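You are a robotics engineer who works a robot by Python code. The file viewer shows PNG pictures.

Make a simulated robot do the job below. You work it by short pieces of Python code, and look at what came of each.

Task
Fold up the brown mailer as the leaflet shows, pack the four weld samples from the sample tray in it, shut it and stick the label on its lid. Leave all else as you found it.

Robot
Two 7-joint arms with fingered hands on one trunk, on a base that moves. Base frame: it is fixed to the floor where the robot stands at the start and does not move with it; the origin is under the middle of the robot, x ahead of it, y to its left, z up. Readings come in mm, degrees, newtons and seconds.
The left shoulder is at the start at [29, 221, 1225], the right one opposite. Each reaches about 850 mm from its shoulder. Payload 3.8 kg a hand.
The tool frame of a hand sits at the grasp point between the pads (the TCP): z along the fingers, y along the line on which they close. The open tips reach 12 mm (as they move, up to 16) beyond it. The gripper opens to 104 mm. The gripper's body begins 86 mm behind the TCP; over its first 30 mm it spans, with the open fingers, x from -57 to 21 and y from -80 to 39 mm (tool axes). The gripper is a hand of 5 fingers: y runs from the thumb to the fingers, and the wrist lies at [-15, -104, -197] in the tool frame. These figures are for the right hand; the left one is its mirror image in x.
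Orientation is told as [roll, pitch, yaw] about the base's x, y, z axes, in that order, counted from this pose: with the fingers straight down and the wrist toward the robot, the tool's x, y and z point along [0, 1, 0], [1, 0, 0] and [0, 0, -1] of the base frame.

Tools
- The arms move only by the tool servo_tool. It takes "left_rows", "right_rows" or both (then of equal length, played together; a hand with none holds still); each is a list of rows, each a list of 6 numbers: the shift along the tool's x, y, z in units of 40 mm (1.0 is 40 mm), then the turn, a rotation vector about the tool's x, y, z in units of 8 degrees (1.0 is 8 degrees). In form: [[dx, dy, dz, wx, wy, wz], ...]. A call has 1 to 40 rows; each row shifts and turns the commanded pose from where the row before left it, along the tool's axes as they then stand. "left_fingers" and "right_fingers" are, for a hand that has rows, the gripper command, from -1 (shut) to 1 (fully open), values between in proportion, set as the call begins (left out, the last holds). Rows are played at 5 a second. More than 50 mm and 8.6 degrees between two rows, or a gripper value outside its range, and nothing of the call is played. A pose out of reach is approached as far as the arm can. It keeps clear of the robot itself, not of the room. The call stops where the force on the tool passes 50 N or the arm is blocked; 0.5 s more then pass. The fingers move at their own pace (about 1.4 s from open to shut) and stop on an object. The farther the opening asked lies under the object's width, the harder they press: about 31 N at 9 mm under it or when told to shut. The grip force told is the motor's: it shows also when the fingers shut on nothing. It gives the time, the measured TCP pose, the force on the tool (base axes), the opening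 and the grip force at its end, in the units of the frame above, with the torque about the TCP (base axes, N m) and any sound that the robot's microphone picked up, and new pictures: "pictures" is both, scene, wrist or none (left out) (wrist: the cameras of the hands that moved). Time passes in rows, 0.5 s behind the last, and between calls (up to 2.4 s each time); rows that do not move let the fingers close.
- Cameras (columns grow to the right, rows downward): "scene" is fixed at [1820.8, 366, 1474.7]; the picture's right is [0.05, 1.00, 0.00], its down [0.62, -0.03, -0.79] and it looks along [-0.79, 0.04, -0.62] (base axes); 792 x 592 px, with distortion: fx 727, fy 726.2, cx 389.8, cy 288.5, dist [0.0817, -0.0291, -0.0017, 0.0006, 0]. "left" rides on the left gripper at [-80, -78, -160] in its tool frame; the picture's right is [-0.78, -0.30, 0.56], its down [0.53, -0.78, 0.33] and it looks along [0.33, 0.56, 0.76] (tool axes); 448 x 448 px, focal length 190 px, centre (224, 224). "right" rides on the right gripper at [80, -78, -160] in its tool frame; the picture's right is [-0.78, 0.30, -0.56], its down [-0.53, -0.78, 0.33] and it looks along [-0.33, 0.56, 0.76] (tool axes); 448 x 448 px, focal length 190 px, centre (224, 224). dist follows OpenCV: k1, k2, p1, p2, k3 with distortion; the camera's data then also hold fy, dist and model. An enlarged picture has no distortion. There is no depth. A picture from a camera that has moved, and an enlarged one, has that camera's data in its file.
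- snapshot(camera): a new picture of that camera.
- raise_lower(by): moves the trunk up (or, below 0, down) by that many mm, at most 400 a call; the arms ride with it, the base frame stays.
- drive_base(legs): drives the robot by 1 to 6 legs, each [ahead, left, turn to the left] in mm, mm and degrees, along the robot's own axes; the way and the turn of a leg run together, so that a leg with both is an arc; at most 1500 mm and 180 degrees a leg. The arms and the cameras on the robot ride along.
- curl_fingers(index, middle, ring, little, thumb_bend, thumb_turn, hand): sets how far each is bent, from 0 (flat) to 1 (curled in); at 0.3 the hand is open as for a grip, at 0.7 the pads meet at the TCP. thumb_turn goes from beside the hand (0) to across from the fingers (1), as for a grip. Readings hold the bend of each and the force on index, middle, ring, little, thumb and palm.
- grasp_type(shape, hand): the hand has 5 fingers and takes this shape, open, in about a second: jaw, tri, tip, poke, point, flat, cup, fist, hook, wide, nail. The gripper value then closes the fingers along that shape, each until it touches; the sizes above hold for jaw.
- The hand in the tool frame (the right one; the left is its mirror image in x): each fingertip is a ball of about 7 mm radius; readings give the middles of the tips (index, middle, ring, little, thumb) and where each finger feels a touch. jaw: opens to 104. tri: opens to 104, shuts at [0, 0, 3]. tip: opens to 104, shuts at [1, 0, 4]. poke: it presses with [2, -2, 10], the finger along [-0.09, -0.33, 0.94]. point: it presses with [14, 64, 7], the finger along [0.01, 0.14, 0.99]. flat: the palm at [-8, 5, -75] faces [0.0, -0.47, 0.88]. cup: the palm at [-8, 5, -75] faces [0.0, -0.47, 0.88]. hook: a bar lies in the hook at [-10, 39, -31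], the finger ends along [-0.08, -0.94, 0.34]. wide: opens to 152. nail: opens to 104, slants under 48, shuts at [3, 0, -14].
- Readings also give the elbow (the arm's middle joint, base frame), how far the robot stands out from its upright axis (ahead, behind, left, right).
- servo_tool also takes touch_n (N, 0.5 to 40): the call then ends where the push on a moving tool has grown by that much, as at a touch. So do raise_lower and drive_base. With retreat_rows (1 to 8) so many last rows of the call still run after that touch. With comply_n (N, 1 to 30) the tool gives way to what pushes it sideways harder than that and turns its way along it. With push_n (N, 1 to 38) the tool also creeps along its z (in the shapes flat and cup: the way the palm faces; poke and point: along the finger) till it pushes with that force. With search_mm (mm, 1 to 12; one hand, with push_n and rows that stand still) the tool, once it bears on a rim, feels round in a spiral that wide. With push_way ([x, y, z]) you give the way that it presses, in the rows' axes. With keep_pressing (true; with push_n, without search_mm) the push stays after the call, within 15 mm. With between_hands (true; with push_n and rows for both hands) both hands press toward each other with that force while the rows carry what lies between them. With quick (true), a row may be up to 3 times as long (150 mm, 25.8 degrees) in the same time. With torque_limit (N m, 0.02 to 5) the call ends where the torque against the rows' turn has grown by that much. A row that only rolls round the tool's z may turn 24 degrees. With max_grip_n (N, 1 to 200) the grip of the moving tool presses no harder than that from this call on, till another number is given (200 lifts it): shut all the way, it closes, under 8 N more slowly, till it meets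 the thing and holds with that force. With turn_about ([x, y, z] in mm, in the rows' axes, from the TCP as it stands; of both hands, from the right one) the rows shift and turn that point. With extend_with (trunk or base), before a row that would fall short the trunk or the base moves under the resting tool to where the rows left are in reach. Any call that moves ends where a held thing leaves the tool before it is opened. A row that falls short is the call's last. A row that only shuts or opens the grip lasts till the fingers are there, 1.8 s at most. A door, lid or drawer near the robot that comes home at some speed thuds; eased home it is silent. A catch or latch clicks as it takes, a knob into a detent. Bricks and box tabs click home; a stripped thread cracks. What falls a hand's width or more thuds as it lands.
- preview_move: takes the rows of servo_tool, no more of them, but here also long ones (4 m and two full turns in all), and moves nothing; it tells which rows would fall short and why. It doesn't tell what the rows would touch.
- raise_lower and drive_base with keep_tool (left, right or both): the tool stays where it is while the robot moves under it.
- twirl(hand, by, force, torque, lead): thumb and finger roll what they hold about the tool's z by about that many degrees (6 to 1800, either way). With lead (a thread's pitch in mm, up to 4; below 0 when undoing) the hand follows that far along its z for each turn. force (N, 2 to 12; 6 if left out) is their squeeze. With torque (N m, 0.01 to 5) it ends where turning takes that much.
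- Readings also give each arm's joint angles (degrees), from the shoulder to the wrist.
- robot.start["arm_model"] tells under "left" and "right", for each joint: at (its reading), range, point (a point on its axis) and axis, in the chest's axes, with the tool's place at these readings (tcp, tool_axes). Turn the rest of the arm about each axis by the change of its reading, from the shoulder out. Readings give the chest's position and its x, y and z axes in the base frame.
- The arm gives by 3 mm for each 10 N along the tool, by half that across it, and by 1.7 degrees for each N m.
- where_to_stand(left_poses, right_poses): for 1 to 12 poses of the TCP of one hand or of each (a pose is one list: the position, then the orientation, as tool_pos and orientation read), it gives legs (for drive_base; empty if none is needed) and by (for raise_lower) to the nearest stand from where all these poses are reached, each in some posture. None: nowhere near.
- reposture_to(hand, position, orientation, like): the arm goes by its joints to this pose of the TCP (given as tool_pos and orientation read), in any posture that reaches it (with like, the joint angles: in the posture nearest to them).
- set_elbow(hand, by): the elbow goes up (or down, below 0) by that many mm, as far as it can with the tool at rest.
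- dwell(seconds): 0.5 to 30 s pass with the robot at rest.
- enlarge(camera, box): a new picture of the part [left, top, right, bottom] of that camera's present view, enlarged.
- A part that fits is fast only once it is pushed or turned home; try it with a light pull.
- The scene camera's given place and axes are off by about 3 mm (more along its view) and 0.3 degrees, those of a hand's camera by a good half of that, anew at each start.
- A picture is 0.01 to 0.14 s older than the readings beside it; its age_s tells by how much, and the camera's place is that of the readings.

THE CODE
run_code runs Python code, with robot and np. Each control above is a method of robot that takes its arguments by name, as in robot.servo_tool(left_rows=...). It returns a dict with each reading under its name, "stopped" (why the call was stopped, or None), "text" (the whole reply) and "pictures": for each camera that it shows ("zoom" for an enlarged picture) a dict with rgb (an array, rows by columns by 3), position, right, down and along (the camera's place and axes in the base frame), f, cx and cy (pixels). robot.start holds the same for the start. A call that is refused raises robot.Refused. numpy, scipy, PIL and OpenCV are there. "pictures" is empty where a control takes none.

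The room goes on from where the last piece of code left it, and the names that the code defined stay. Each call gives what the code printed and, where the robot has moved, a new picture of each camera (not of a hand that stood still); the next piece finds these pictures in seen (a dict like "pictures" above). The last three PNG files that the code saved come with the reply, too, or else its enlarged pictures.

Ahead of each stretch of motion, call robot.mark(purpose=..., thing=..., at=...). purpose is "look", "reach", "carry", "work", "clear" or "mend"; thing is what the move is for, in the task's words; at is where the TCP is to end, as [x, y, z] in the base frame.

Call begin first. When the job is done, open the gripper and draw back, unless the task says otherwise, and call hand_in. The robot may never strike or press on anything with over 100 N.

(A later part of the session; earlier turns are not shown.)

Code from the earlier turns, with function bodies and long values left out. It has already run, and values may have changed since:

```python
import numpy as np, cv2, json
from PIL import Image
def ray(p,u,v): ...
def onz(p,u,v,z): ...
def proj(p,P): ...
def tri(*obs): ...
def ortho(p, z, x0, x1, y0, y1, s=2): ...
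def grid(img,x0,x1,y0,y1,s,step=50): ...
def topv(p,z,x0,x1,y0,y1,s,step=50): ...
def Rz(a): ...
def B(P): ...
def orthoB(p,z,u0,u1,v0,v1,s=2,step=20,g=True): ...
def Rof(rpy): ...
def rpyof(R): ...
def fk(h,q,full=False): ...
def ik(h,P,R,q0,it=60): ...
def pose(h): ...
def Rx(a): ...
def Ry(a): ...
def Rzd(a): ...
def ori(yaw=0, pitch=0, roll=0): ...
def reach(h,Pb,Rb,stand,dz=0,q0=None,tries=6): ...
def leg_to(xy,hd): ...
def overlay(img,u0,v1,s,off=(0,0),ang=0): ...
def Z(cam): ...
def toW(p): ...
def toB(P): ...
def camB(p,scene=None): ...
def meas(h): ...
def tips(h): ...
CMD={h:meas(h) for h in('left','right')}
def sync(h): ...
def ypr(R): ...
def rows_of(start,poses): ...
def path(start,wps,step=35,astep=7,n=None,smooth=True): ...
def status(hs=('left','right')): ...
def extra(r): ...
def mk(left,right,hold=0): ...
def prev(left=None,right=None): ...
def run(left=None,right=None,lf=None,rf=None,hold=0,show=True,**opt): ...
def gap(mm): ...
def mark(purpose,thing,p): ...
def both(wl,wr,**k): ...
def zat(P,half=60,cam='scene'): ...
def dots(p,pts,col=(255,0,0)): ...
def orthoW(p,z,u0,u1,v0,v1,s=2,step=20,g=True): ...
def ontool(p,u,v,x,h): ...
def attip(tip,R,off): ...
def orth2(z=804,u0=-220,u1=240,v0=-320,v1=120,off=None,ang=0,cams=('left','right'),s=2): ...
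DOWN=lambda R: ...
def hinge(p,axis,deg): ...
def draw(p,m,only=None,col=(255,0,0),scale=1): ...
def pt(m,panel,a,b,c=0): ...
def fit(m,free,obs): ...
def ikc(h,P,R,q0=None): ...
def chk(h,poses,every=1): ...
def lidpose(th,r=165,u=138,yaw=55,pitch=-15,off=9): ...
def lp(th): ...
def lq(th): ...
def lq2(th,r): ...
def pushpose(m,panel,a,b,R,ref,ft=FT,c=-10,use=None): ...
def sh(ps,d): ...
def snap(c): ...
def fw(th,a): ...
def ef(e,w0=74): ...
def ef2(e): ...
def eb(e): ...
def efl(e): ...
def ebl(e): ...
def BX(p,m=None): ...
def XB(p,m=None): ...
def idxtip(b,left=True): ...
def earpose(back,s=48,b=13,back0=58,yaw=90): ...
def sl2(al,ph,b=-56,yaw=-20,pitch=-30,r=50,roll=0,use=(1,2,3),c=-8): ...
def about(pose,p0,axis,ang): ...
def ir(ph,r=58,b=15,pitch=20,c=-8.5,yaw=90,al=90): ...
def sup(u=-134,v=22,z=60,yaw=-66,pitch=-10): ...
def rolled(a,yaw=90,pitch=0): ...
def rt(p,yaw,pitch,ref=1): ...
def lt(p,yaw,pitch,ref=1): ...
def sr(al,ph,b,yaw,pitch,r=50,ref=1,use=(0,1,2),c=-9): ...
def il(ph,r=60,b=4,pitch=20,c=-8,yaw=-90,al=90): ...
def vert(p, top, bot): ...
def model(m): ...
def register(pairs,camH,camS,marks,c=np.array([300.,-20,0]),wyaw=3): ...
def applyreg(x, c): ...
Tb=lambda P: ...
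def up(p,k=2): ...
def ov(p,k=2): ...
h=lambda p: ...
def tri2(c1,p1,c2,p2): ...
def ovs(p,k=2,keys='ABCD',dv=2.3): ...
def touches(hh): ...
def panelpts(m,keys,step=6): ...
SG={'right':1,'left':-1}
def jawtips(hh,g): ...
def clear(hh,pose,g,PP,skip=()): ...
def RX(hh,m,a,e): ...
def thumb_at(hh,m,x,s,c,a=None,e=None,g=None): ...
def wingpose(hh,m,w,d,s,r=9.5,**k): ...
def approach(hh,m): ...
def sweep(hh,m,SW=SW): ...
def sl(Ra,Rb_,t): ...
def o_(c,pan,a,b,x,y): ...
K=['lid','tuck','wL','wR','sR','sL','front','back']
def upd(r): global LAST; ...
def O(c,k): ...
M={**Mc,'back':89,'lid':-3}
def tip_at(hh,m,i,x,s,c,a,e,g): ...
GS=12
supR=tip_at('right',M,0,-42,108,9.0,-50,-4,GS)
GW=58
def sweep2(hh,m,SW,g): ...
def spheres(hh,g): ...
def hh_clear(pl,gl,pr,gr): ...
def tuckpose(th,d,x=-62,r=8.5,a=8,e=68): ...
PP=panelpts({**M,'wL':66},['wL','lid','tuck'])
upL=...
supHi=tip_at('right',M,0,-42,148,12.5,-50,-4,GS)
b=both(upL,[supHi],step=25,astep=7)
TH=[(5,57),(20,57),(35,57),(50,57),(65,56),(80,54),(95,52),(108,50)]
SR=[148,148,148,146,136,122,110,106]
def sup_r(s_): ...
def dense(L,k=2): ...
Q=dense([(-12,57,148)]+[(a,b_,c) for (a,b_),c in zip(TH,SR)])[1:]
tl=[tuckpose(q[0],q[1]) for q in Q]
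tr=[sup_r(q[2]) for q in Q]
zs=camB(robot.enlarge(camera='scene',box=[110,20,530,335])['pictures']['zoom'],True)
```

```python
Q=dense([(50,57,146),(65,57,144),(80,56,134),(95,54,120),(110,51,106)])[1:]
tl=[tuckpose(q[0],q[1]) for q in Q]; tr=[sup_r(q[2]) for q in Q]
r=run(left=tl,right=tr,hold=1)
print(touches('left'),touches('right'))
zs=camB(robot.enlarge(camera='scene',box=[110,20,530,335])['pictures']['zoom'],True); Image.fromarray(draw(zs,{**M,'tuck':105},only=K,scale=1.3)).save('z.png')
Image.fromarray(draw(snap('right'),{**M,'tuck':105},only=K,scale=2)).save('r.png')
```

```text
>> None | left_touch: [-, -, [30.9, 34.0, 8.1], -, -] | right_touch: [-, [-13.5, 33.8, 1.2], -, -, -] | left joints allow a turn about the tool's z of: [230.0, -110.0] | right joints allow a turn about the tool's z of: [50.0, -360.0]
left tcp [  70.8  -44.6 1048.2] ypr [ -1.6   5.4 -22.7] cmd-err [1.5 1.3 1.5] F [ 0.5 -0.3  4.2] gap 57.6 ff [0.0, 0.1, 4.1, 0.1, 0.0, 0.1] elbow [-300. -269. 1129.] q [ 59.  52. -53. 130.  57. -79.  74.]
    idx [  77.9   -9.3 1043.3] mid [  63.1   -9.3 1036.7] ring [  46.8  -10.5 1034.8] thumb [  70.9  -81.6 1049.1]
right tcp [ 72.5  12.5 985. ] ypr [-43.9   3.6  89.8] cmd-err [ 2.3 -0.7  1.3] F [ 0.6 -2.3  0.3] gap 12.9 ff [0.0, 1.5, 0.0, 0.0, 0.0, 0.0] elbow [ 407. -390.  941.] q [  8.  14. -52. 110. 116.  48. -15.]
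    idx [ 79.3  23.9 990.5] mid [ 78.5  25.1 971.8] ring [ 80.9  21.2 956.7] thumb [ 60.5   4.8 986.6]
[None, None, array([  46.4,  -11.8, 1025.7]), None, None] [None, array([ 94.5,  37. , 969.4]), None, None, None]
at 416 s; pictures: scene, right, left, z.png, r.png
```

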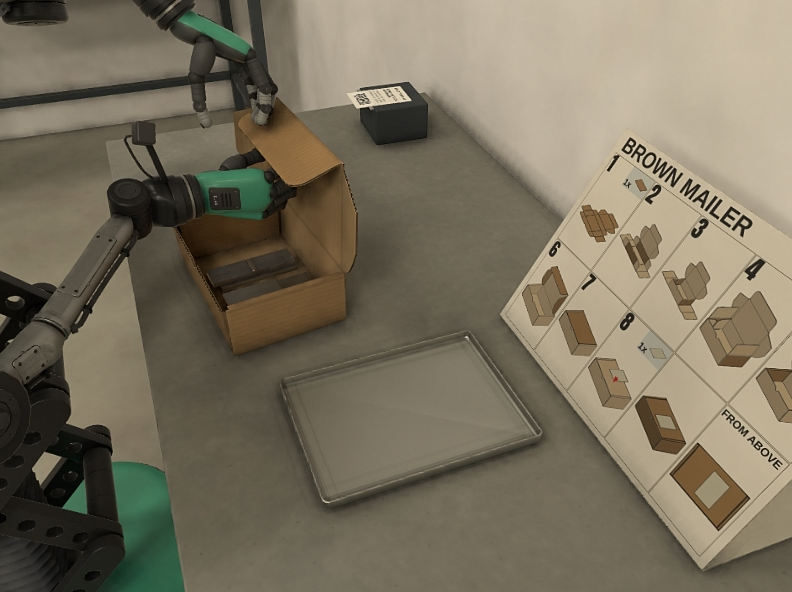

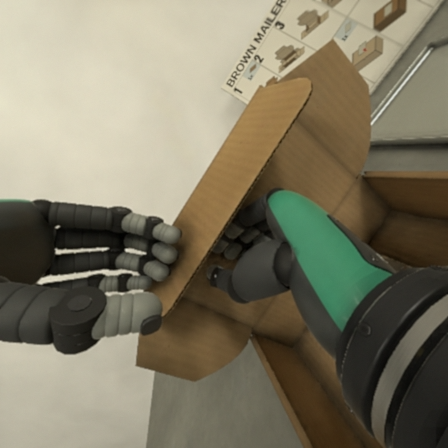

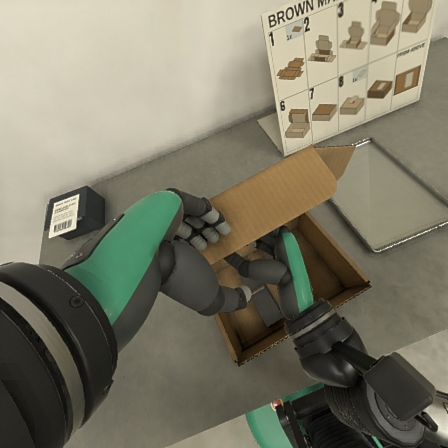

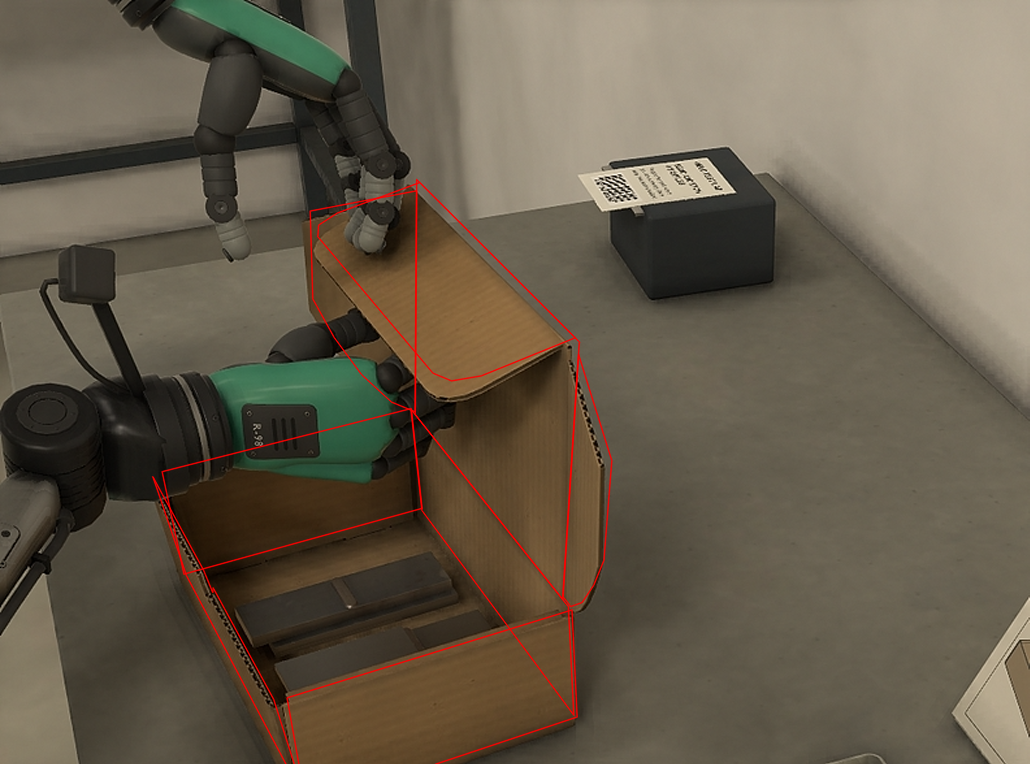

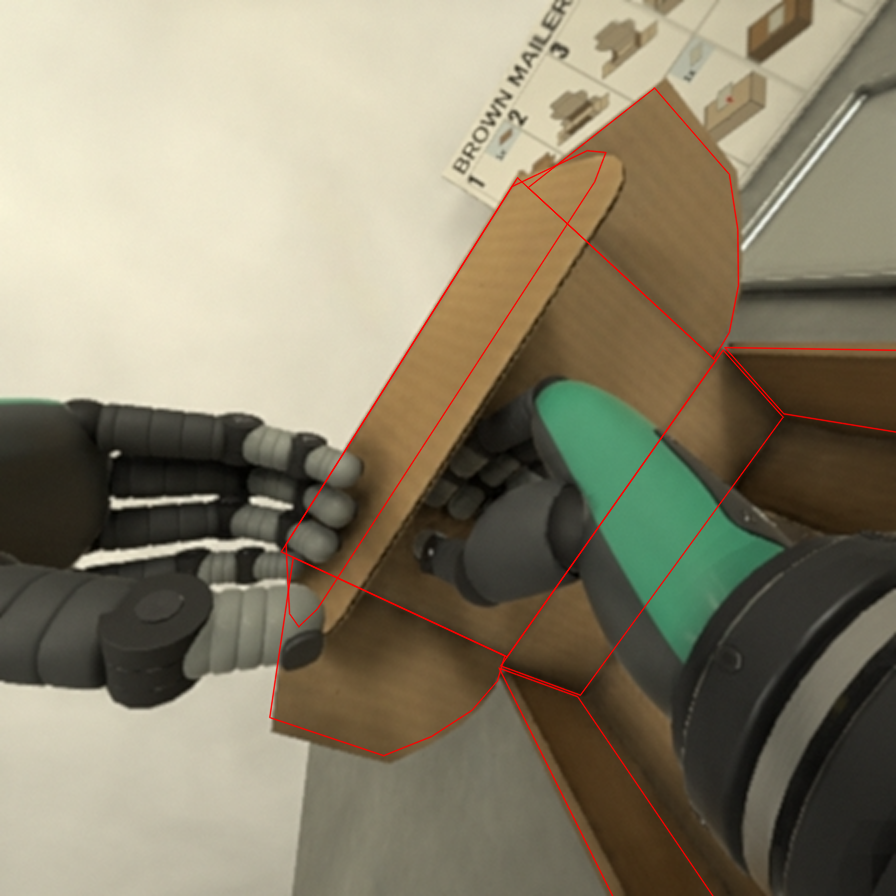

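```python
M['tuck']=57
supL=tip_at('left',M,0,42,108,14.5,-50,-4,GS)
wl=[tip_at('left',M,1,-70,172,92,8,66,GW),tip_at('left',M,1,-75,160,125,-5,45,40),tip_at('left',M,0,-55,122,118,-25,15,GS),tip_at('left',M,0,15,109,70,-45,-2,GS),supL]
wr=[tip_at('right',M,0,-10,106,55,-48,-4,GS),tip_at('right',M,0,80,110,108,-33,0,GS),tip_at('right',M,0,205,112,100,-8,8,30),thumb_at('right',M,238,100,70,a=5,e=12,g=GW),thumb_at('right',M,228,92,12,a=10,g=GW),thumb_at('right',M,205,90,-22,a=10,g=GW),thumb_at('right',M,173,90,-20,a=10,g=GW)]
pr=path(CMD['right'],wr,step=32,astep=7); n=len(pr)
pl=path(CMD['left'],wl,n=n-2); pl=pl[:-1]+path(pl[-2],[supL],n=3)
print(n); prev(left=pl,right=pr)
PPa=np.r_[panelpts(M,['wR','wL','lid','tuck','sR','sL','front']),panelpts({**M,'lid':2},['wR','wL','tuck'])]
print('L',[int(clear('left',p_,30,PPa)[0]) for p_ in pl]); print('R',[int(clear('right',p_,GW,PPa)[0]) for p_ in pr]); print('R12',[int(clear('right',p_,GS,PPa)[0]) for p_ in pr]); print('hands',[hh_clear(a,GW,b_,GW) for a,b_ in zip(pl,pr)])
chk('left',pl,3)
```

```text
18
left hand would fall short: row 4, 5, 6, 7, 8, 9, 10, 11, 12, 13, 14 (row 4: joint 4 at its end (1 is at the shoulder); short by 6.0 mm and 6.0 degrees; the last pose is in reach with the trunk moved by -100.0 mm; with extend_with the robot looks for a place from which the rows are in reach)
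left fingertips at the last pose, as now bent (base frame): [[946.0, 300.0, 989.0], [947.0, 299.0, 972.0], [949.0, 294.0, 956.0], [943.0, 284.0, 941.0], [1016.0, 279.0, 988.0]]
right fingertips at the last pose, as now bent (base frame): [[1043.0, 415.0, 971.0], [1046.0, 417.0, 953.0], [1054.0, 420.0, 940.0], [1066.0, 429.0, 927.0], [1060.0, 393.0, 968.0]]
L [-7, 0, 10, 15, 18, 19, 20, 26, 36, 46, 53, 56, 55, 52, 32, 21, 10, -1]
R [12, 32, 50, 57, 60, 59, 52, 47, 52, 55, 48, 37, 41, 50, 42, 34, 31, 14]
R12 [25, 44, 54, 58, 62, 63, 69, 63, 63, 66, 59, 49, 42, 43, 40, 43, 50, 34]
hands [54, 60, 70, 87, 108, 124, 148, 176, 201, 217, 219, 212, 199, 181, 160, 152, 134, 97]
0 [  66.  -77. 1071.] [ 59.  56. -49. 137.  62. -80.  78.] 0.0 0.0 [-315. -282. 1141.]
2 [  66. -100. 1073.] [ 49.  64. -43. 142.  58. -72.  89.] 25.7 3.4 [-338. -323. 1141.]
3 [  66. -106. 1071.] [ 43.  69. -41. 142.  54. -66.  96.] 55.8 6.9 [-349. -347. 1147.]
4 [  67. -108. 1068.] [ 37.  74. -39. 142.  49. -59. 105.] 83.1 9.7 [-359. -370. 1158.]
5 [  68. -108. 1062.] [ 29.  79. -37. 142.  37. -52. 116.] 112.9 12.4 [-367. -391. 1171.]
6 [  70. -106. 1051.] [ 19.  80. -36. 142.  21. -48. 128.] 129.3 13.7 [-368. -403. 1171.]
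7 [  72. -103. 1038.] [  9.  76. -35. 142.   5. -48. 137.] 122.6 12.9 [-362. -412. 1143.]
8 [  75.  -99. 1025.] [  0.  67. -35. 142.  -9. -48. 140.] 97.1 10.2 [-346. -427. 1099.]
9 [  79.  -95. 1014.] [ -7.  58. -35. 142. -21. -47. 143.] 64.5 6.8 [-320. -450. 1056.]
10 [  87.  -88. 1008.] [-10.  47. -37. 142. -32. -47. 144.] 29.4 3.1 [-282. -471. 1016.]
12 [128. -59. 998.] [-14.  20. -42. 132. -57. -44. 147.] 0.0 0.0 [-165. -502.  953.]
15 [164.  -1. 988.] [-13.  -4. -38. 113. -81. -37. 157.] 0.0 0.0 [ -42. -496.  943.]
17 [172.  23. 986.] [ -8.  -7. -37. 107. -83. -38. 160.] 0.0 0.0 [ -28. -474.  942.]
at 416 s; pictures: scene
```

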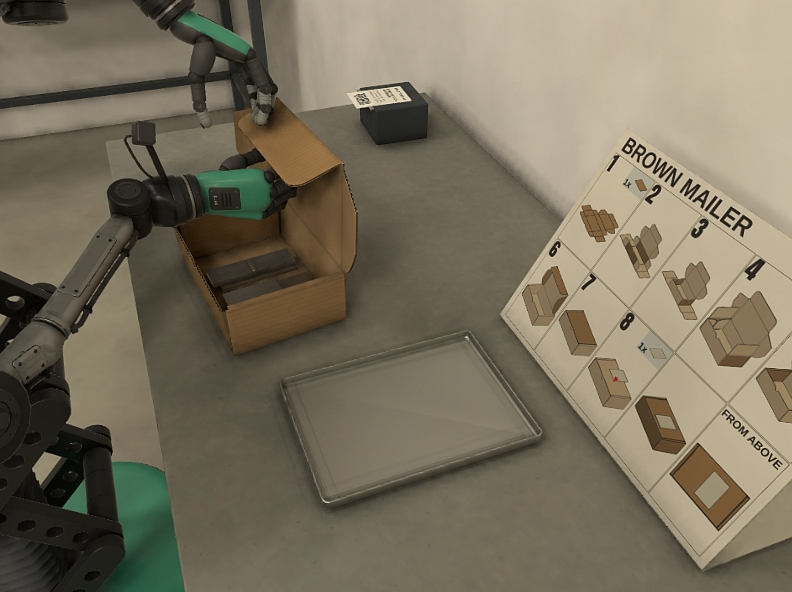

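```python
wl=[tip_at('left',M,1,-80,176,88,20,56,GW),tip_at('left',M,0,-85,168,115,22,30,40),tip_at('left',M,0,-70,125,118,8,8,GS),tip_at('left',M,0,-5,111,95,-22,0,GS),tip_at('left',M,0,30,108,58,-44,-3,GS),supL]
n=22
pr=path(CMD['right'],wr,n=n-1); pr+=[pr[-1]]
pl=path(CMD['left'],wl,n=n-2); pl=pl[:-1]+path(pl[-2],[supL],n=3)
print(n); prev(left=pl,right=pr)
print('L',[int(clear('left',p_,30,PPa)[0]) for p_ in pl]); print('R',[int(clear('right',p_,GW,PPa)[0]) for p_ in pr]); print('hands',[hh_clear(a,GW,b_,GW) for a,b_ in zip(pl,pr)])
chk('left',pl,2)
```

```text
22
every row is in reach
left fingertips at the last pose, as now bent (base frame): [[946.0, 300.0, 989.0], [947.0, 299.0, 972.0], [949.0, 294.0, 956.0], [943.0, 284.0, 941.0], [1016.0, 279.0, 988.0]]
right fingertips at the last pose, as now bent (base frame): [[1043.0, 415.0, 971.0], [1046.0, 417.0, 953.0], [1054.0, 420.0, 940.0], [1066.0, 429.0, 927.0], [1060.0, 393.0, 968.0]]
L [-8, -6, -10, -1, 3, 4, 3, 4, 8, 11, 15, 25, 37, 51, 55, 55, 53, 48, 31, 21, 10, -1]
R [9, 27, 42, 54, 58, 60, 59, 53, 48, 49, 54, 55, 46, 37, 40, 47, 47, 39, 34, 30, 14, 14]
hands [48, 64, 75, 90, 108, 129, 151, 176, 201, 224, 239, 236, 227, 219, 214, 207, 194, 178, 159, 140, 108, 97]
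0 [  58.  -63. 1065.] [ 54.  58. -46. 133.  67. -72.  69.] 0.0 0.0 [-323. -298. 1136.]
2 [  44.  -85. 1079.] [ 44.  69. -36. 134.  84. -58.  56.] 0.0 0.0 [-351. -348. 1153.]
4 [  36.  -96. 1070.] [ 30.  79. -32. 133. 102. -40.  43.] 0.1 0.0 [-367. -389. 1176.]
6 [  34. -100. 1056.] [ 15.  82. -27. 130. 123. -28.  23.] 0.1 0.0 [-370. -407. 1179.]
8 [  45.  -97. 1030.] [ -2.  76. -20. 131. 131. -17.  12.] 0.1 0.0 [-363. -424. 1144.]
10 [  63.  -93. 1012.] [ -9.  66. -22. 131. 131.  -7.   7.] 0.0 0.0 [-344. -445. 1095.]
12 [  93.  -82. 1004.] [  3.  63. -43. 134. 131.  18.   3.] 0.1 0.0 [-334. -423. 1077.]
14 [125. -67. 998.] [  6.  49. -53. 133. 130.  37.  -7.] 0.0 0.1 [-287. -416. 1019.]
16 [149. -47. 994.] [  5.  33. -56. 127. 123.  51. -13.] 0.0 0.0 [-220. -417.  969.]
18 [166. -12. 989.] [  8.  18. -58. 116. 115.  61. -13.] 0.0 0.0 [-152. -400.  945.]
20 [170.  11. 987.] [ 11.  15. -57. 110. 114.  62. -12.] 0.0 0.0 [-133. -386.  944.]
21 [172.  23. 986.] [ 13.  13. -57. 107. 114.  63. -12.] 0.0 0.0 [-123. -378.  944.]
at 416 s; pictures: scene
```

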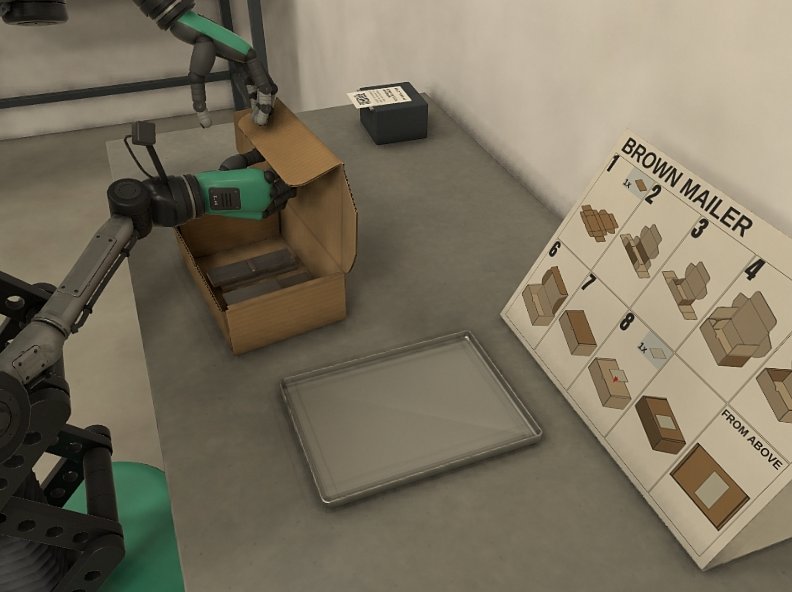

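```python
wl=[tip_at('left',M,1,-80,182,96,20,56,GW),tip_at('left',M,0,-88,175,129,22,30,40),tip_at('left',M,0,-72,125,127,8,8,GS),tip_at('left',M,0,-5,111,97,-22,0,GS),tip_at('left',M,0,30,108,58,-44,-3,GS),supL]
pl=path(CMD['left'],wl,n=n-2); pl=pl[:-1]+path(pl[-2],[supL],n=3)
r=prev(left=pl,right=pr)
print('L',[int(clear('left',p_,30,PPa)[0]) for p_ in pl])
if r['text'].startswith('every row'):
    mark('reach','mailer lid wings',pr[-1][0])
    r=run(left=pl[:6],right=pr[:6],show=False,lf=gap(GS))  if False else run(left=pl,right=pr,lf=gap(GS),rf=gap(GW))
    print(touches('left'),touches('right'))
    Image.fromarray(draw(snap('left'),M,only=K,scale=2)).save('l.png'); Image.fromarray(draw(snap('right'),M,only=K,scale=2)).save('r.png')
```

```text
every row is in reach
left fingertips at the last pose, as now bent (base frame): [[946.0, 300.0, 989.0], [947.0, 299.0, 972.0], [949.0, 294.0, 956.0], [943.0, 284.0, 941.0], [1017.0, 279.0, 988.0]]
right fingertips at the last pose, as now bent (base frame): [[1043.0, 415.0, 971.0], [1046.0, 417.0, 953.0], [1054.0, 420.0, 940.0], [1066.0, 429.0, 927.0], [1060.0, 393.0, 968.0]]
L [-7, -5, -3, 7, 15, 16, 16, 15, 14, 21, 23, 30, 40, 53, 56, 55, 53, 48, 31, 20, 10, -1]
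  >> None | left joints allow a turn about the tool's z of: [360.0, -60.0] | right joints allow a turn about the tool's z of: [90.0, -30.0]
left tcp [172.3  25.  985. ] ypr [ 56.7   3.8 -89.4] cmd-err [ 0.8  2.  -0.9] F [0.4 0.5 0.9] gap 11.7 ff [0.0, 0.0, 0.0, 0.0, 0.0, 0.0] elbow [ -98. -410.  940.] q [  6.   7. -50. 107. 109.  56. -15.]
    idx [162.6  35.2 990.5] mid [163.9  34.6 972.8] ring [162.9  30.8 956.7] thumb [185.6  20.3 986. ]
right tcp [280.6 116.9 968. ] ypr [16.2  5.9 76. ] cmd-err [ 0.7 -0.6  1.8] F [-0.6  0.3  0.4] gap 57.0 ff [0.1, 0.0, 0.1, 0.1, 0.1, 0.0] elbow [ 496. -252. 1038.] q [ 41.  31. -25.  60. 114. -66.   2.]
    idx [265.8 150.2 969.7] mid [270.9 150.2 953. ] ring [277.7 150.4 938.4] thumb [288.3  80.5 970.3]
[None, None, None, None, None] [None, None, None, None, None]
at 421 s; pictures: scene, right, left, l.png, r.png
```

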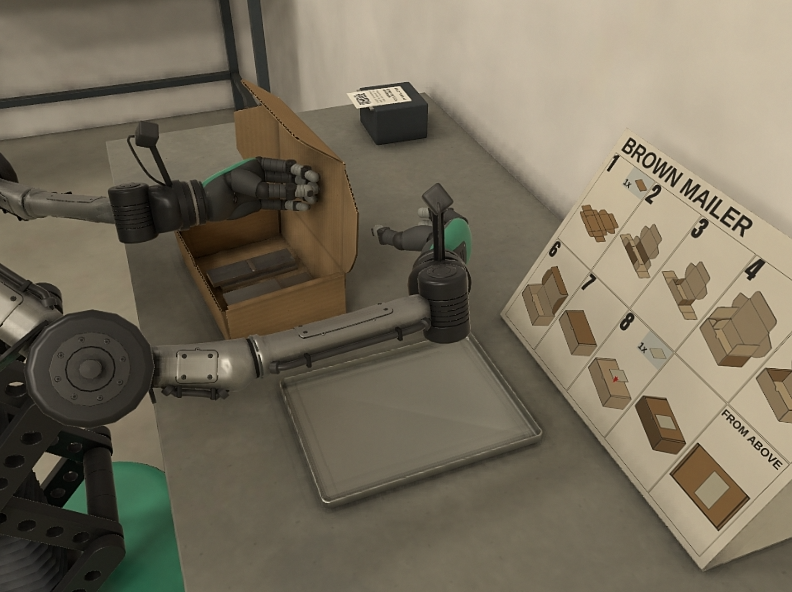

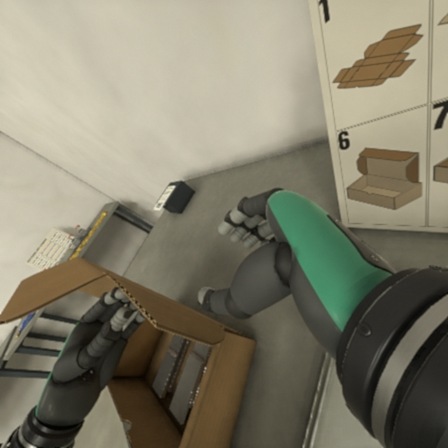

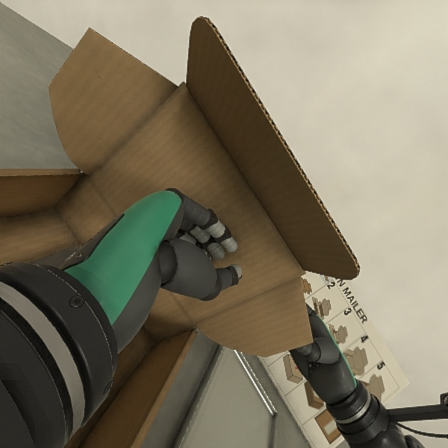

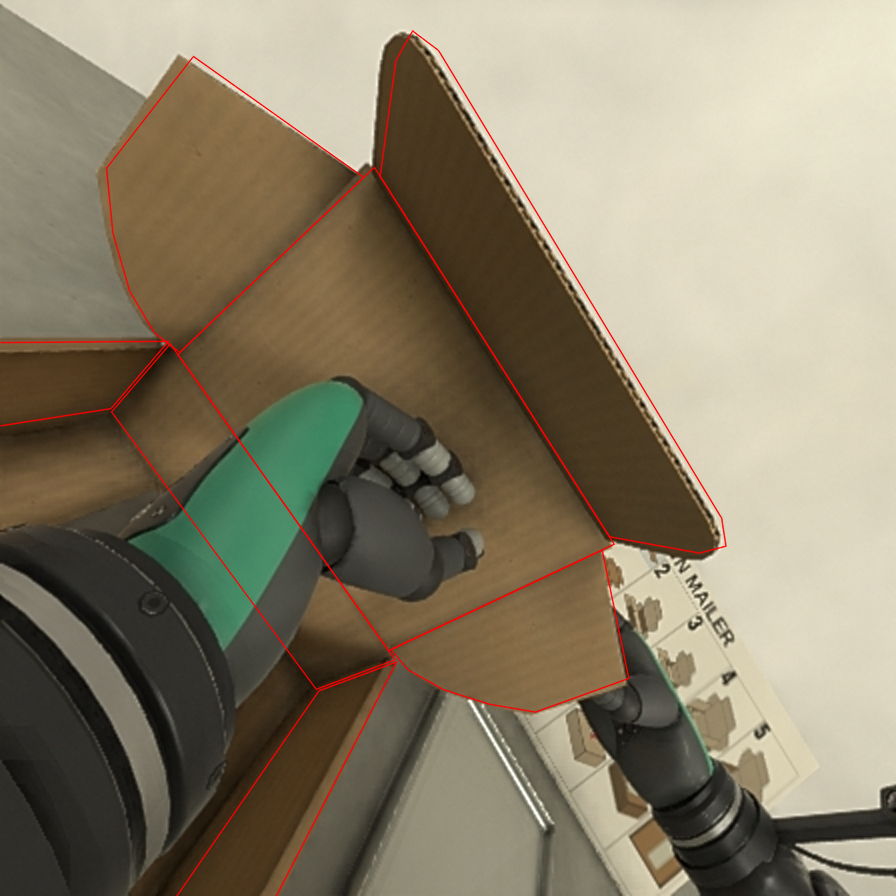

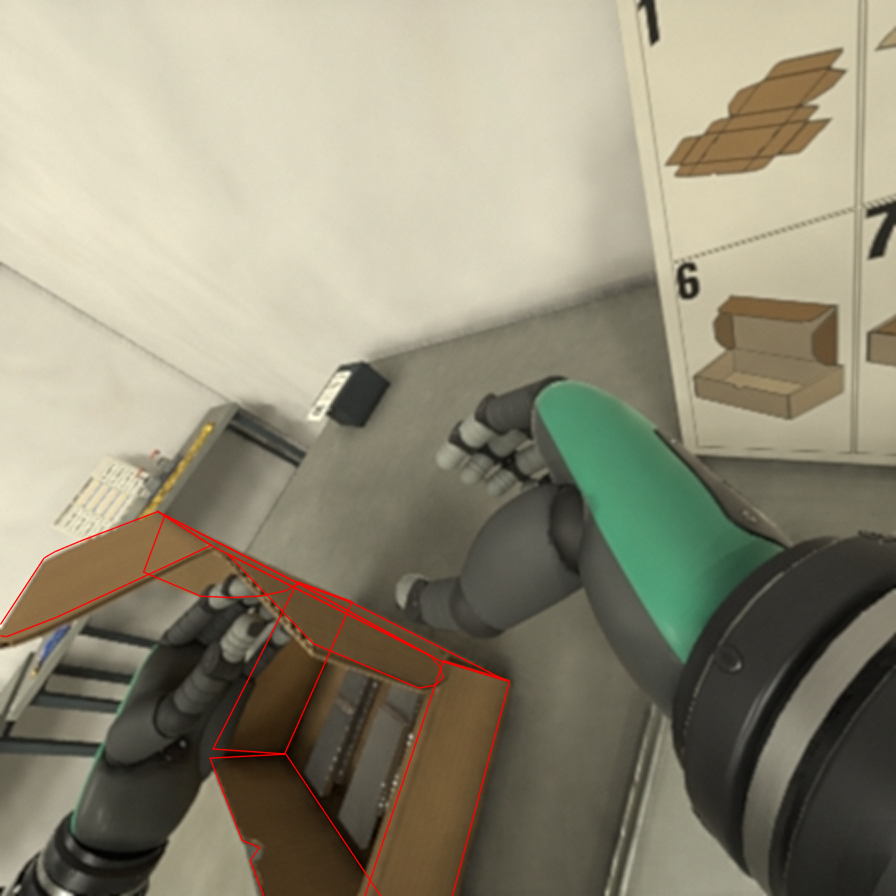

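```python
M['tuck']=60; M['lid']=-5.5
SW3=[(15,56,90,13,10),(32,56,90,11,12),(50,55,90,10,15),(70,52,97,9.5,19),(86,47,108,9.2,22),(99,43,118,9,24)]
sw=sweep2('right',M,SW3,GW)
mark('work','mailer lid wings',sw[-1][0])
r=run(right=path(CMD['right'],sw,step=10,astep=4),hold=2)
print(touches('left'),touches('right'))
Image.fromarray(draw(snap('left'),{**M,'wR':99},only=K,scale=2)).save('l.png'); Image.fromarray(draw(snap('right'),{**M,'wR':99},only=K,scale=2)).save('r.png')
```

```text
>> None | left_mean force: [0.29, -0.05, -0.24] | right_mean force: [1.39, 0.36, -0.37] | right_touch: [-, -, -, -, [4.2, -41.1, 11.6]] | right joints allow a turn about the tool's z of: [110.0, -60.0]
right tcp [ 223.7   44.7 1002.4] ypr [30.8  5.1 77.1] cmd-err [ 2.  -2.1  1.4] F [ 0.8 -0.1 -0.4] gap 57.9 ff [0.0, 0.0, 0.1, 0.0, 1.8, 0.0] elbow [ 503. -264. 1034.] q [ 38.  33. -28.  74. 116. -72.   6.]
    idx [ 201.1   73.2 1004.7] mid [205.6  74.5 987.9] ring [211.8  76.4 973.1] thumb [ 240.2   11.3 1004.2]
[None, None, None, None, None] [None, None, None, None, array([ 234. ,    3.4, 1007.6])]
at 425 s; pictures: scene, right, l.png, r.png
```

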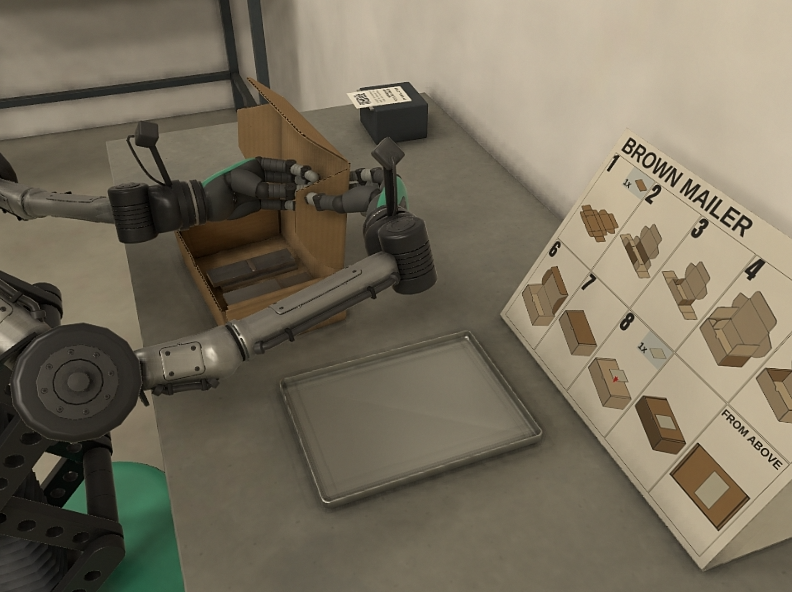

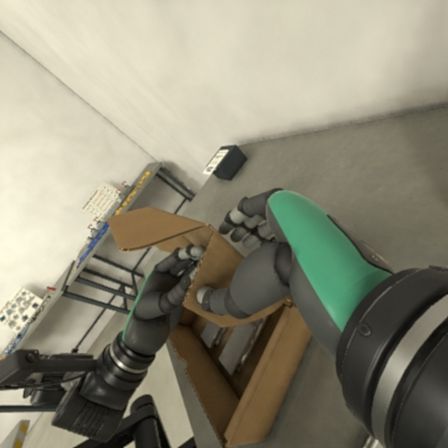

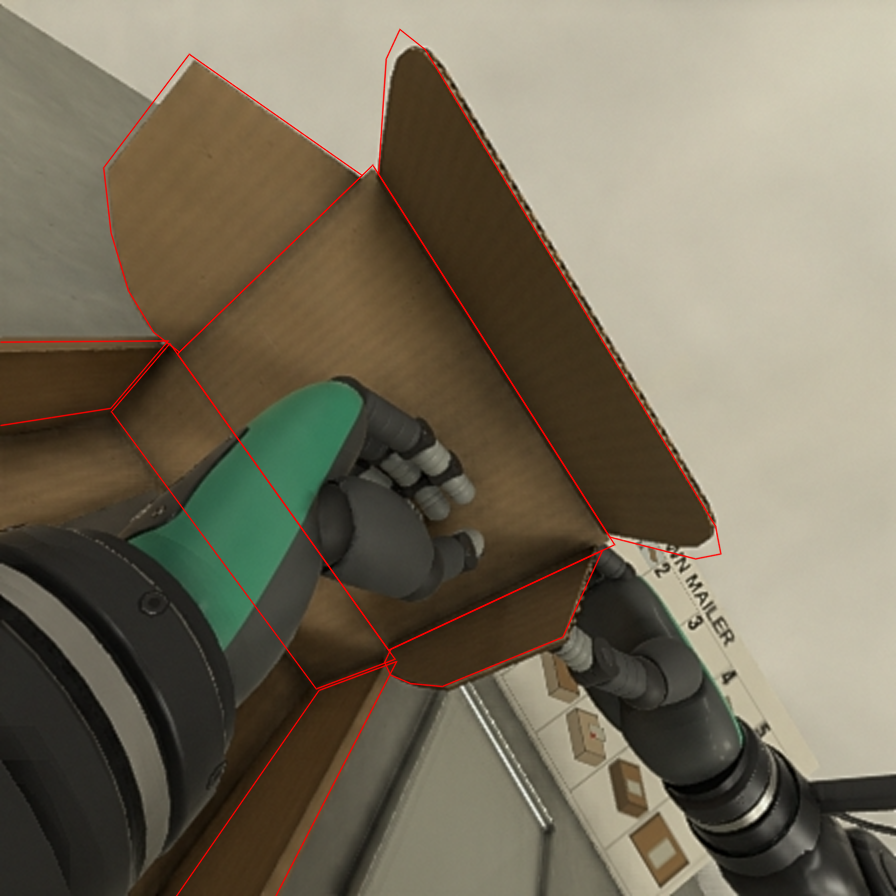

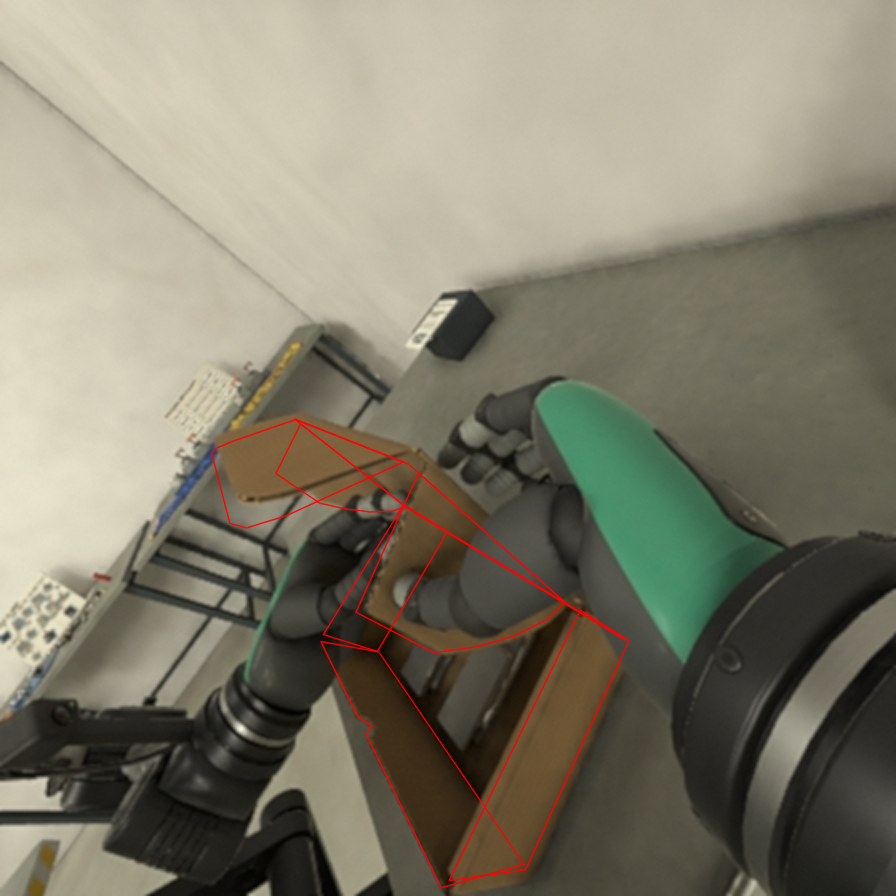

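```python
GH=41; AH=28
def hold(hh,m,w=99,d=41,s=120): return wingpose(hh,m,w,d,s,r=8.7,a=AH,g=GH)
wl=[tip_at('left',M,0,25,109,52,-44,-3,GS),tip_at('left',M,0,-30,112,100,-20,2,GH),thumb_at('left',M,150,112,172,a=0,e=8,g=GH),thumb_at('left',M,208,108,125,a=6,e=12,g=GH),thumb_at('left',M,208,102,55,a=10,g=GH),thumb_at('left',M,176,100,16,a=12,g=GH)]
sw=[wingpose('left',M,w,d,s,r=r,a=a,g=GH) for w,d,s,r,a in [(48,52,100,10,15),(68,47,105,9.5,20),(85,43,113,9,25)]]+[hold('left',M)]
pl=path(CMD['left'],wl,step=32,astep=7); pl+=path(pl[-1],sw,step=11,astep=4)
pr=path(CMD['right'],[hold('right',M)],n=2); pr+=[pr[-1]]*(len(pl)-2)
PPa=panelpts({**M,'wR':99},['wR','wL','lid','tuck','sR','sL','front'])
print(len(pl),[int(clear('left',p_,GH,PPa)[0]) for p_ in pl]); r=prev(left=pl,right=pr); chk('left',pl,4)
```

```text
25 [20, 39, 55, 62, 65, 65, 50, 41, 39, 39, 39, 40, 37, 39, 43, 36, 29, 19, 10, 1, -7, -3, -8, -8, -3]
every row is in reach
left fingertips at the last pose, as now bent (base frame): [[839.0, 246.0, 1008.0], [836.0, 244.0, 991.0], [828.0, 244.0, 976.0], [814.0, 247.0, 964.0], [835.0, 218.0, 1004.0]]
right fingertips at the last pose, as now bent (base frame): [[993.0, 334.0, 1007.0], [997.0, 337.0, 990.0], [1002.0, 342.0, 975.0], [1010.0, 355.0, 962.0], [1052.0, 291.0, 1007.0]]
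0 [163.  -5. 989.] [  1.  13. -50. 115. 111.  53. -16.] 0.0 0.0 [-124. -434.  938.]
4 [117. -82. 999.] [ -8.  43. -41. 136. 131.  33. -17.] 0.0 0.0 [-266. -468. 1003.]
8 [  14. -113. 1007.] [-39.  57.   5. 137. 127.  -7.   5.] 0.0 0.0 [-325. -530. 1093.]
12 [-79. -69. 998.] [-25.  58.  12. 115. 133. -39.   4.] 0.1 0.0 [-330. -492. 1083.]
16 [-55.  35. 981.] [ 20.  55. -25.  91. 130. -45.   4.] 0.0 0.0 [-314. -369. 1064.]
20 [-20.  17. 986.] [ 22.  54. -28.  93. 130. -47.   4.] 0.2 0.0 [-309. -361. 1062.]
24 [  15.   17. 1004.] [ 32.  48. -34.  88. 129. -56.   5.] 0.0 0.0 [-289. -323. 1058.]
at 425 s; pictures: scene
```

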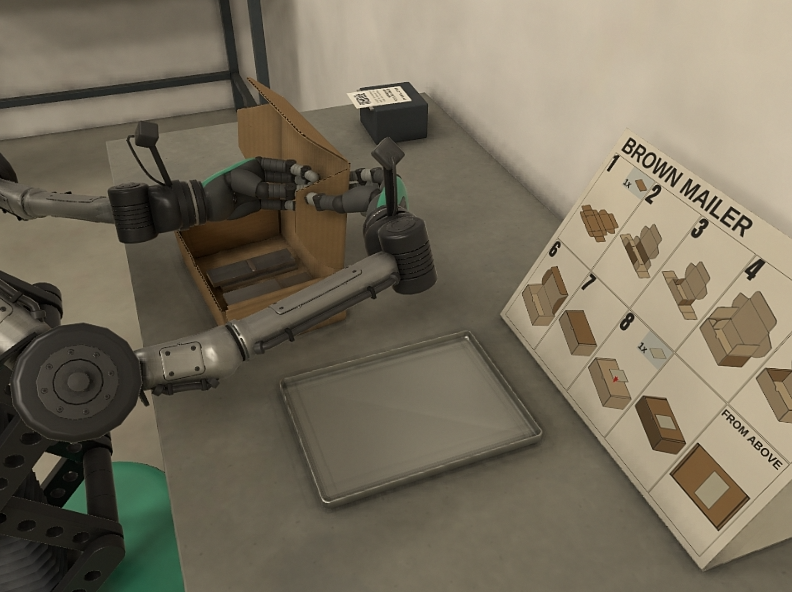

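```python
mark('work','mailer lid wings',pl[-1][0])
r=run(left=pl,right=pr,lf=gap(GH),rf=gap(GH),hold=2)
print(touches('left'),touches('right'))
M.update(wL=99,wR=99)
Image.fromarray(draw(snap('left'),M,only=K,scale=2)).save('l.png'); Image.fromarray(draw(snap('right'),M,only=K,scale=2)).save('r.png')
zs=camB(robot.enlarge(camera='scene',box=[110,35,530,350])['pictures']['zoom'],True); Image.fromarray(draw(zs,M,only=K,scale=1.4)).save('z.png')
Tl=np.linalg.inv(model(M)[1]['lid'])
for hh in('left','right'): print(hh,[None if t is None else ((Tl@np.r_[t,1])[:3]-[0,160,0]).round(1) for t in touches(hh)],[((Tl@np.r_[t,1])[:3]-[0,160,0]).round(1) for t in tips(hh)[[0,1,4]]])
```

```text
>> None | left_mean force: [-2.2, -1.56, -1.09] | left_touch: [-, -, -, -, [-1.2, -26.3, 8.3]] | right_mean force: [1.9, 1.67, 0.1] | right_touch: [[6.9, 19.0, 6.3], -, -, -, [1.0, -23.3, 8.9]] | left joints allow a turn about the tool's z of: [0.0, -30.0] | right joints allow a turn about the tool's z of: [110.0, -60.0]
left tcp [  16.8   19.  1002.5] ypr [-21.7   4.9 -77.6] cmd-err [ 1.4  1.9 -1.1] F [-2.8 -1.3 -0.8] gap 41.4 ff [0.0, 0.0, 0.0, 0.0, 2.7, 0.0] elbow [-264. -215. 1281.] q [-65. 141.  21.  88.  52.  57. 123.]
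    idx [  31.7   41.3 1005.3] mid [ 27.6  43.6 988.6] ring [ 21.7  45.4 973.6] thumb [   8.1   -9.9 1003.7]
right tcp [ 225.6   40.6 1004.9] ypr [34.4  4.6 77.6] cmd-err [ 1.7 -0.1  1.3] F [2.7 1.  0.6] gap 36.5 ff [0.3, 0.1, 0.0, 0.0, 2.2, 0.1] elbow [ 502. -257. 1035.] q [ 40.  33. -29.  72. 118. -75.   5.]
    idx [ 207.7   58.6 1008.2] mid [210.4  59.4 991. ] ring [219.7  59.1 977. ] thumb [ 238.9   16.5 1005.8]
[None, None, None, None, array([  14.8,   -8.5, 1004.1])] [array([ 208.4,   52.3, 1008.7]), None, None, None, array([ 231.4,   16.4, 1005.8])]
left [None, None, None, None, array([-108.4,  118.8,   39.7])] [array([-85.9, 124.6,  -7.5]), array([-89.7, 108.2, -11.9]), array([-115.2,  118.4,   40.2])]
right [array([ 90.8, 127.1,   1.8]), None, None, None, array([109.6, 120.6,  39.6])] [array([ 90.8, 127.3,  -4.6]), array([ 93.7, 110.2,  -6.7]), array([117.1, 120.5,  40.3])]
at 431 s; pictures: scene, right, left, l.png, r.png, z.png
```

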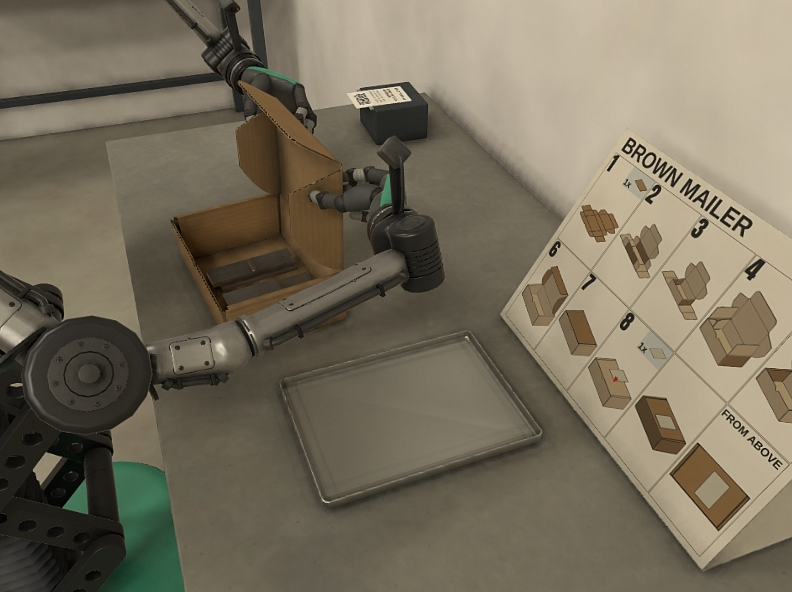

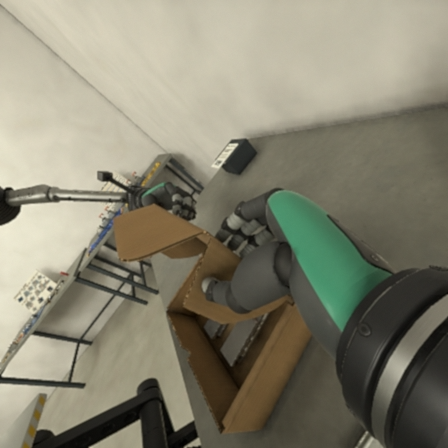

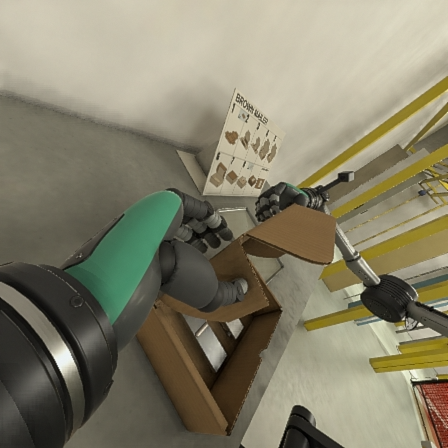

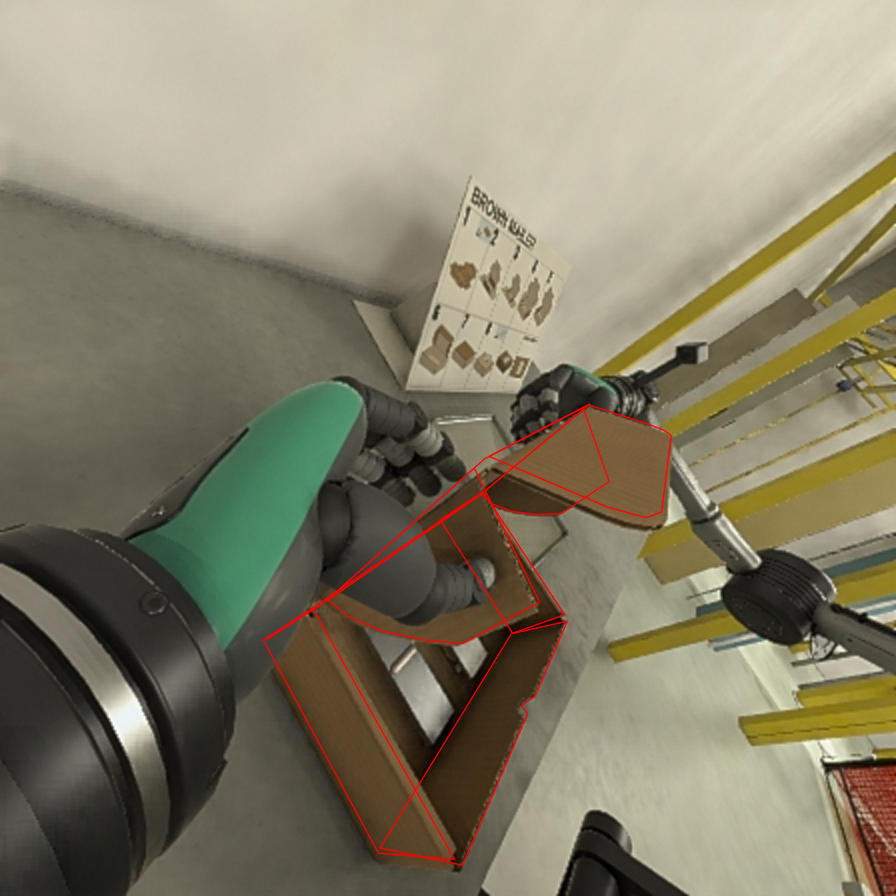

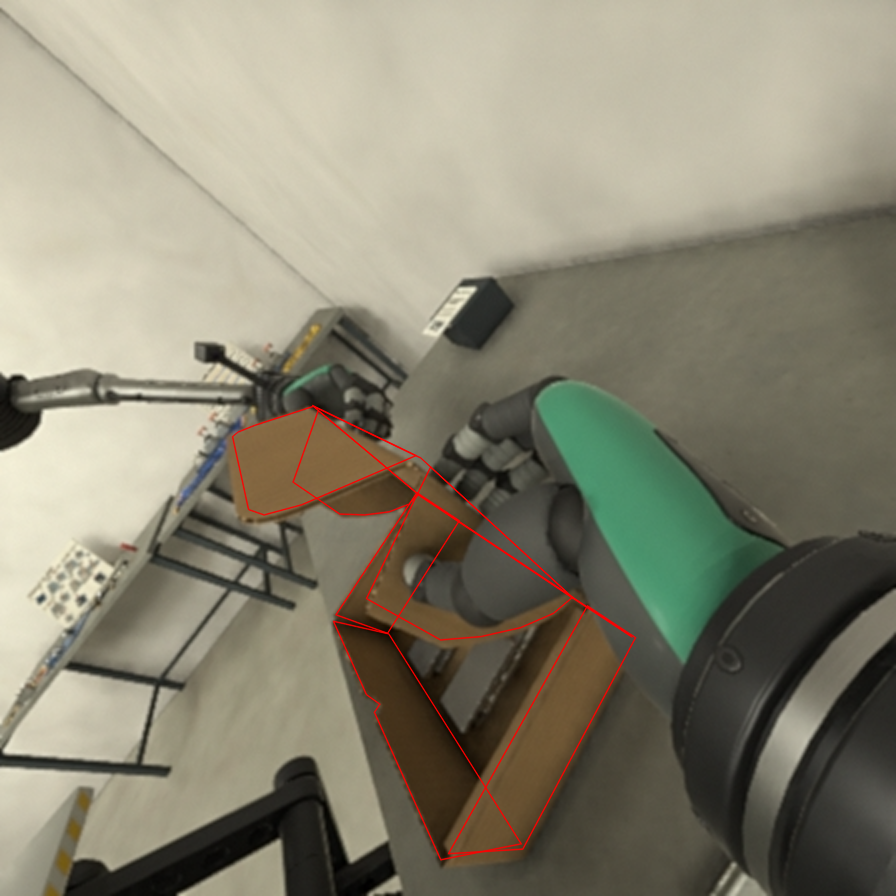

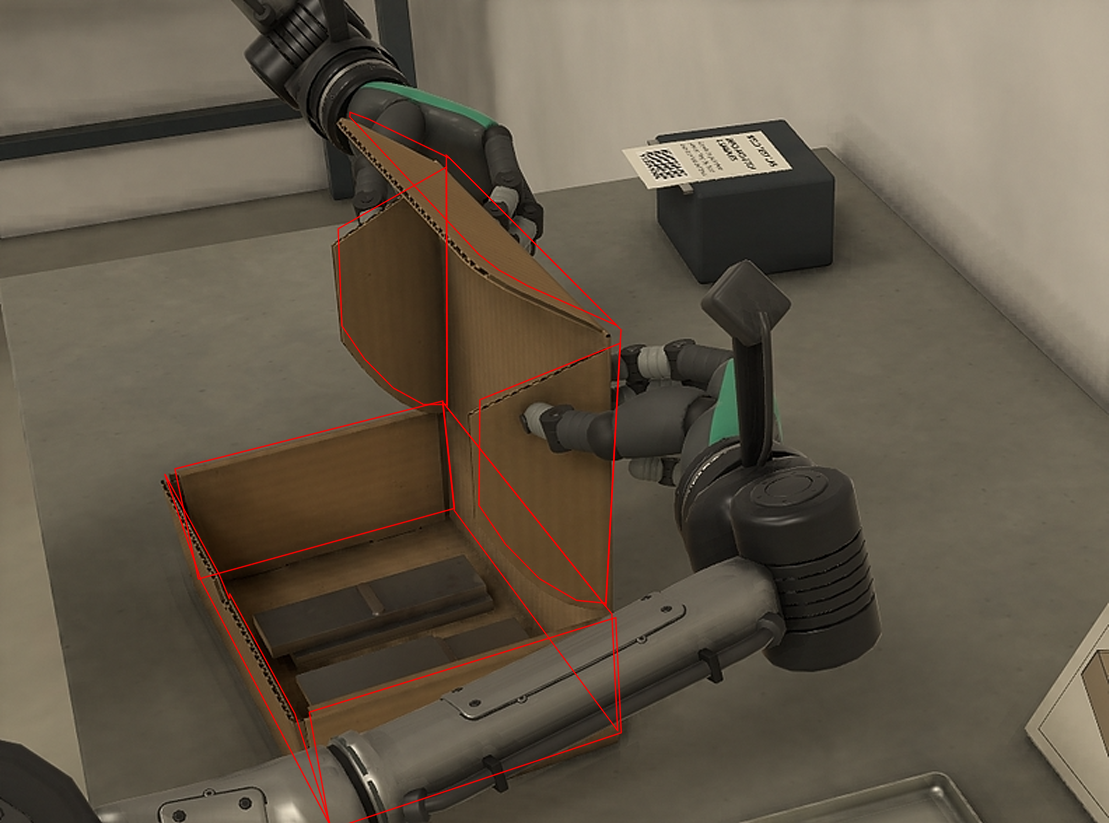

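```python
def lidm(phi): 
    bk=90+3*min(1,max(0,(phi+4)/8)); return {**M,'back':bk,'lid':phi-(bk-90)}
PH=np.arange(-1,51,3.0)
pl=[hold('left',lidm(f),d=44.5,w=98) for f in PH]; pr=[hold('right',lidm(f),d=40,w=99) for f in PH]
prev(left=pl,right=pr)
```

```text
every row is in reach
left fingertips at the last pose, as now bent (base frame): [[888.0, 152.0, 965.0], [879.0, 164.0, 957.0], [867.0, 174.0, 951.0], [849.0, 182.0, 950.0], [873.0, 116.0, 924.0]]
right fingertips at the last pose, as now bent (base frame): [[1049.0, 224.0, 968.0], [1046.0, 238.0, 959.0], [1050.0, 252.0, 950.0], [1056.0, 271.0, 948.0], [1083.0, 214.0, 929.0]]
at 431 s; pictures: scene
```

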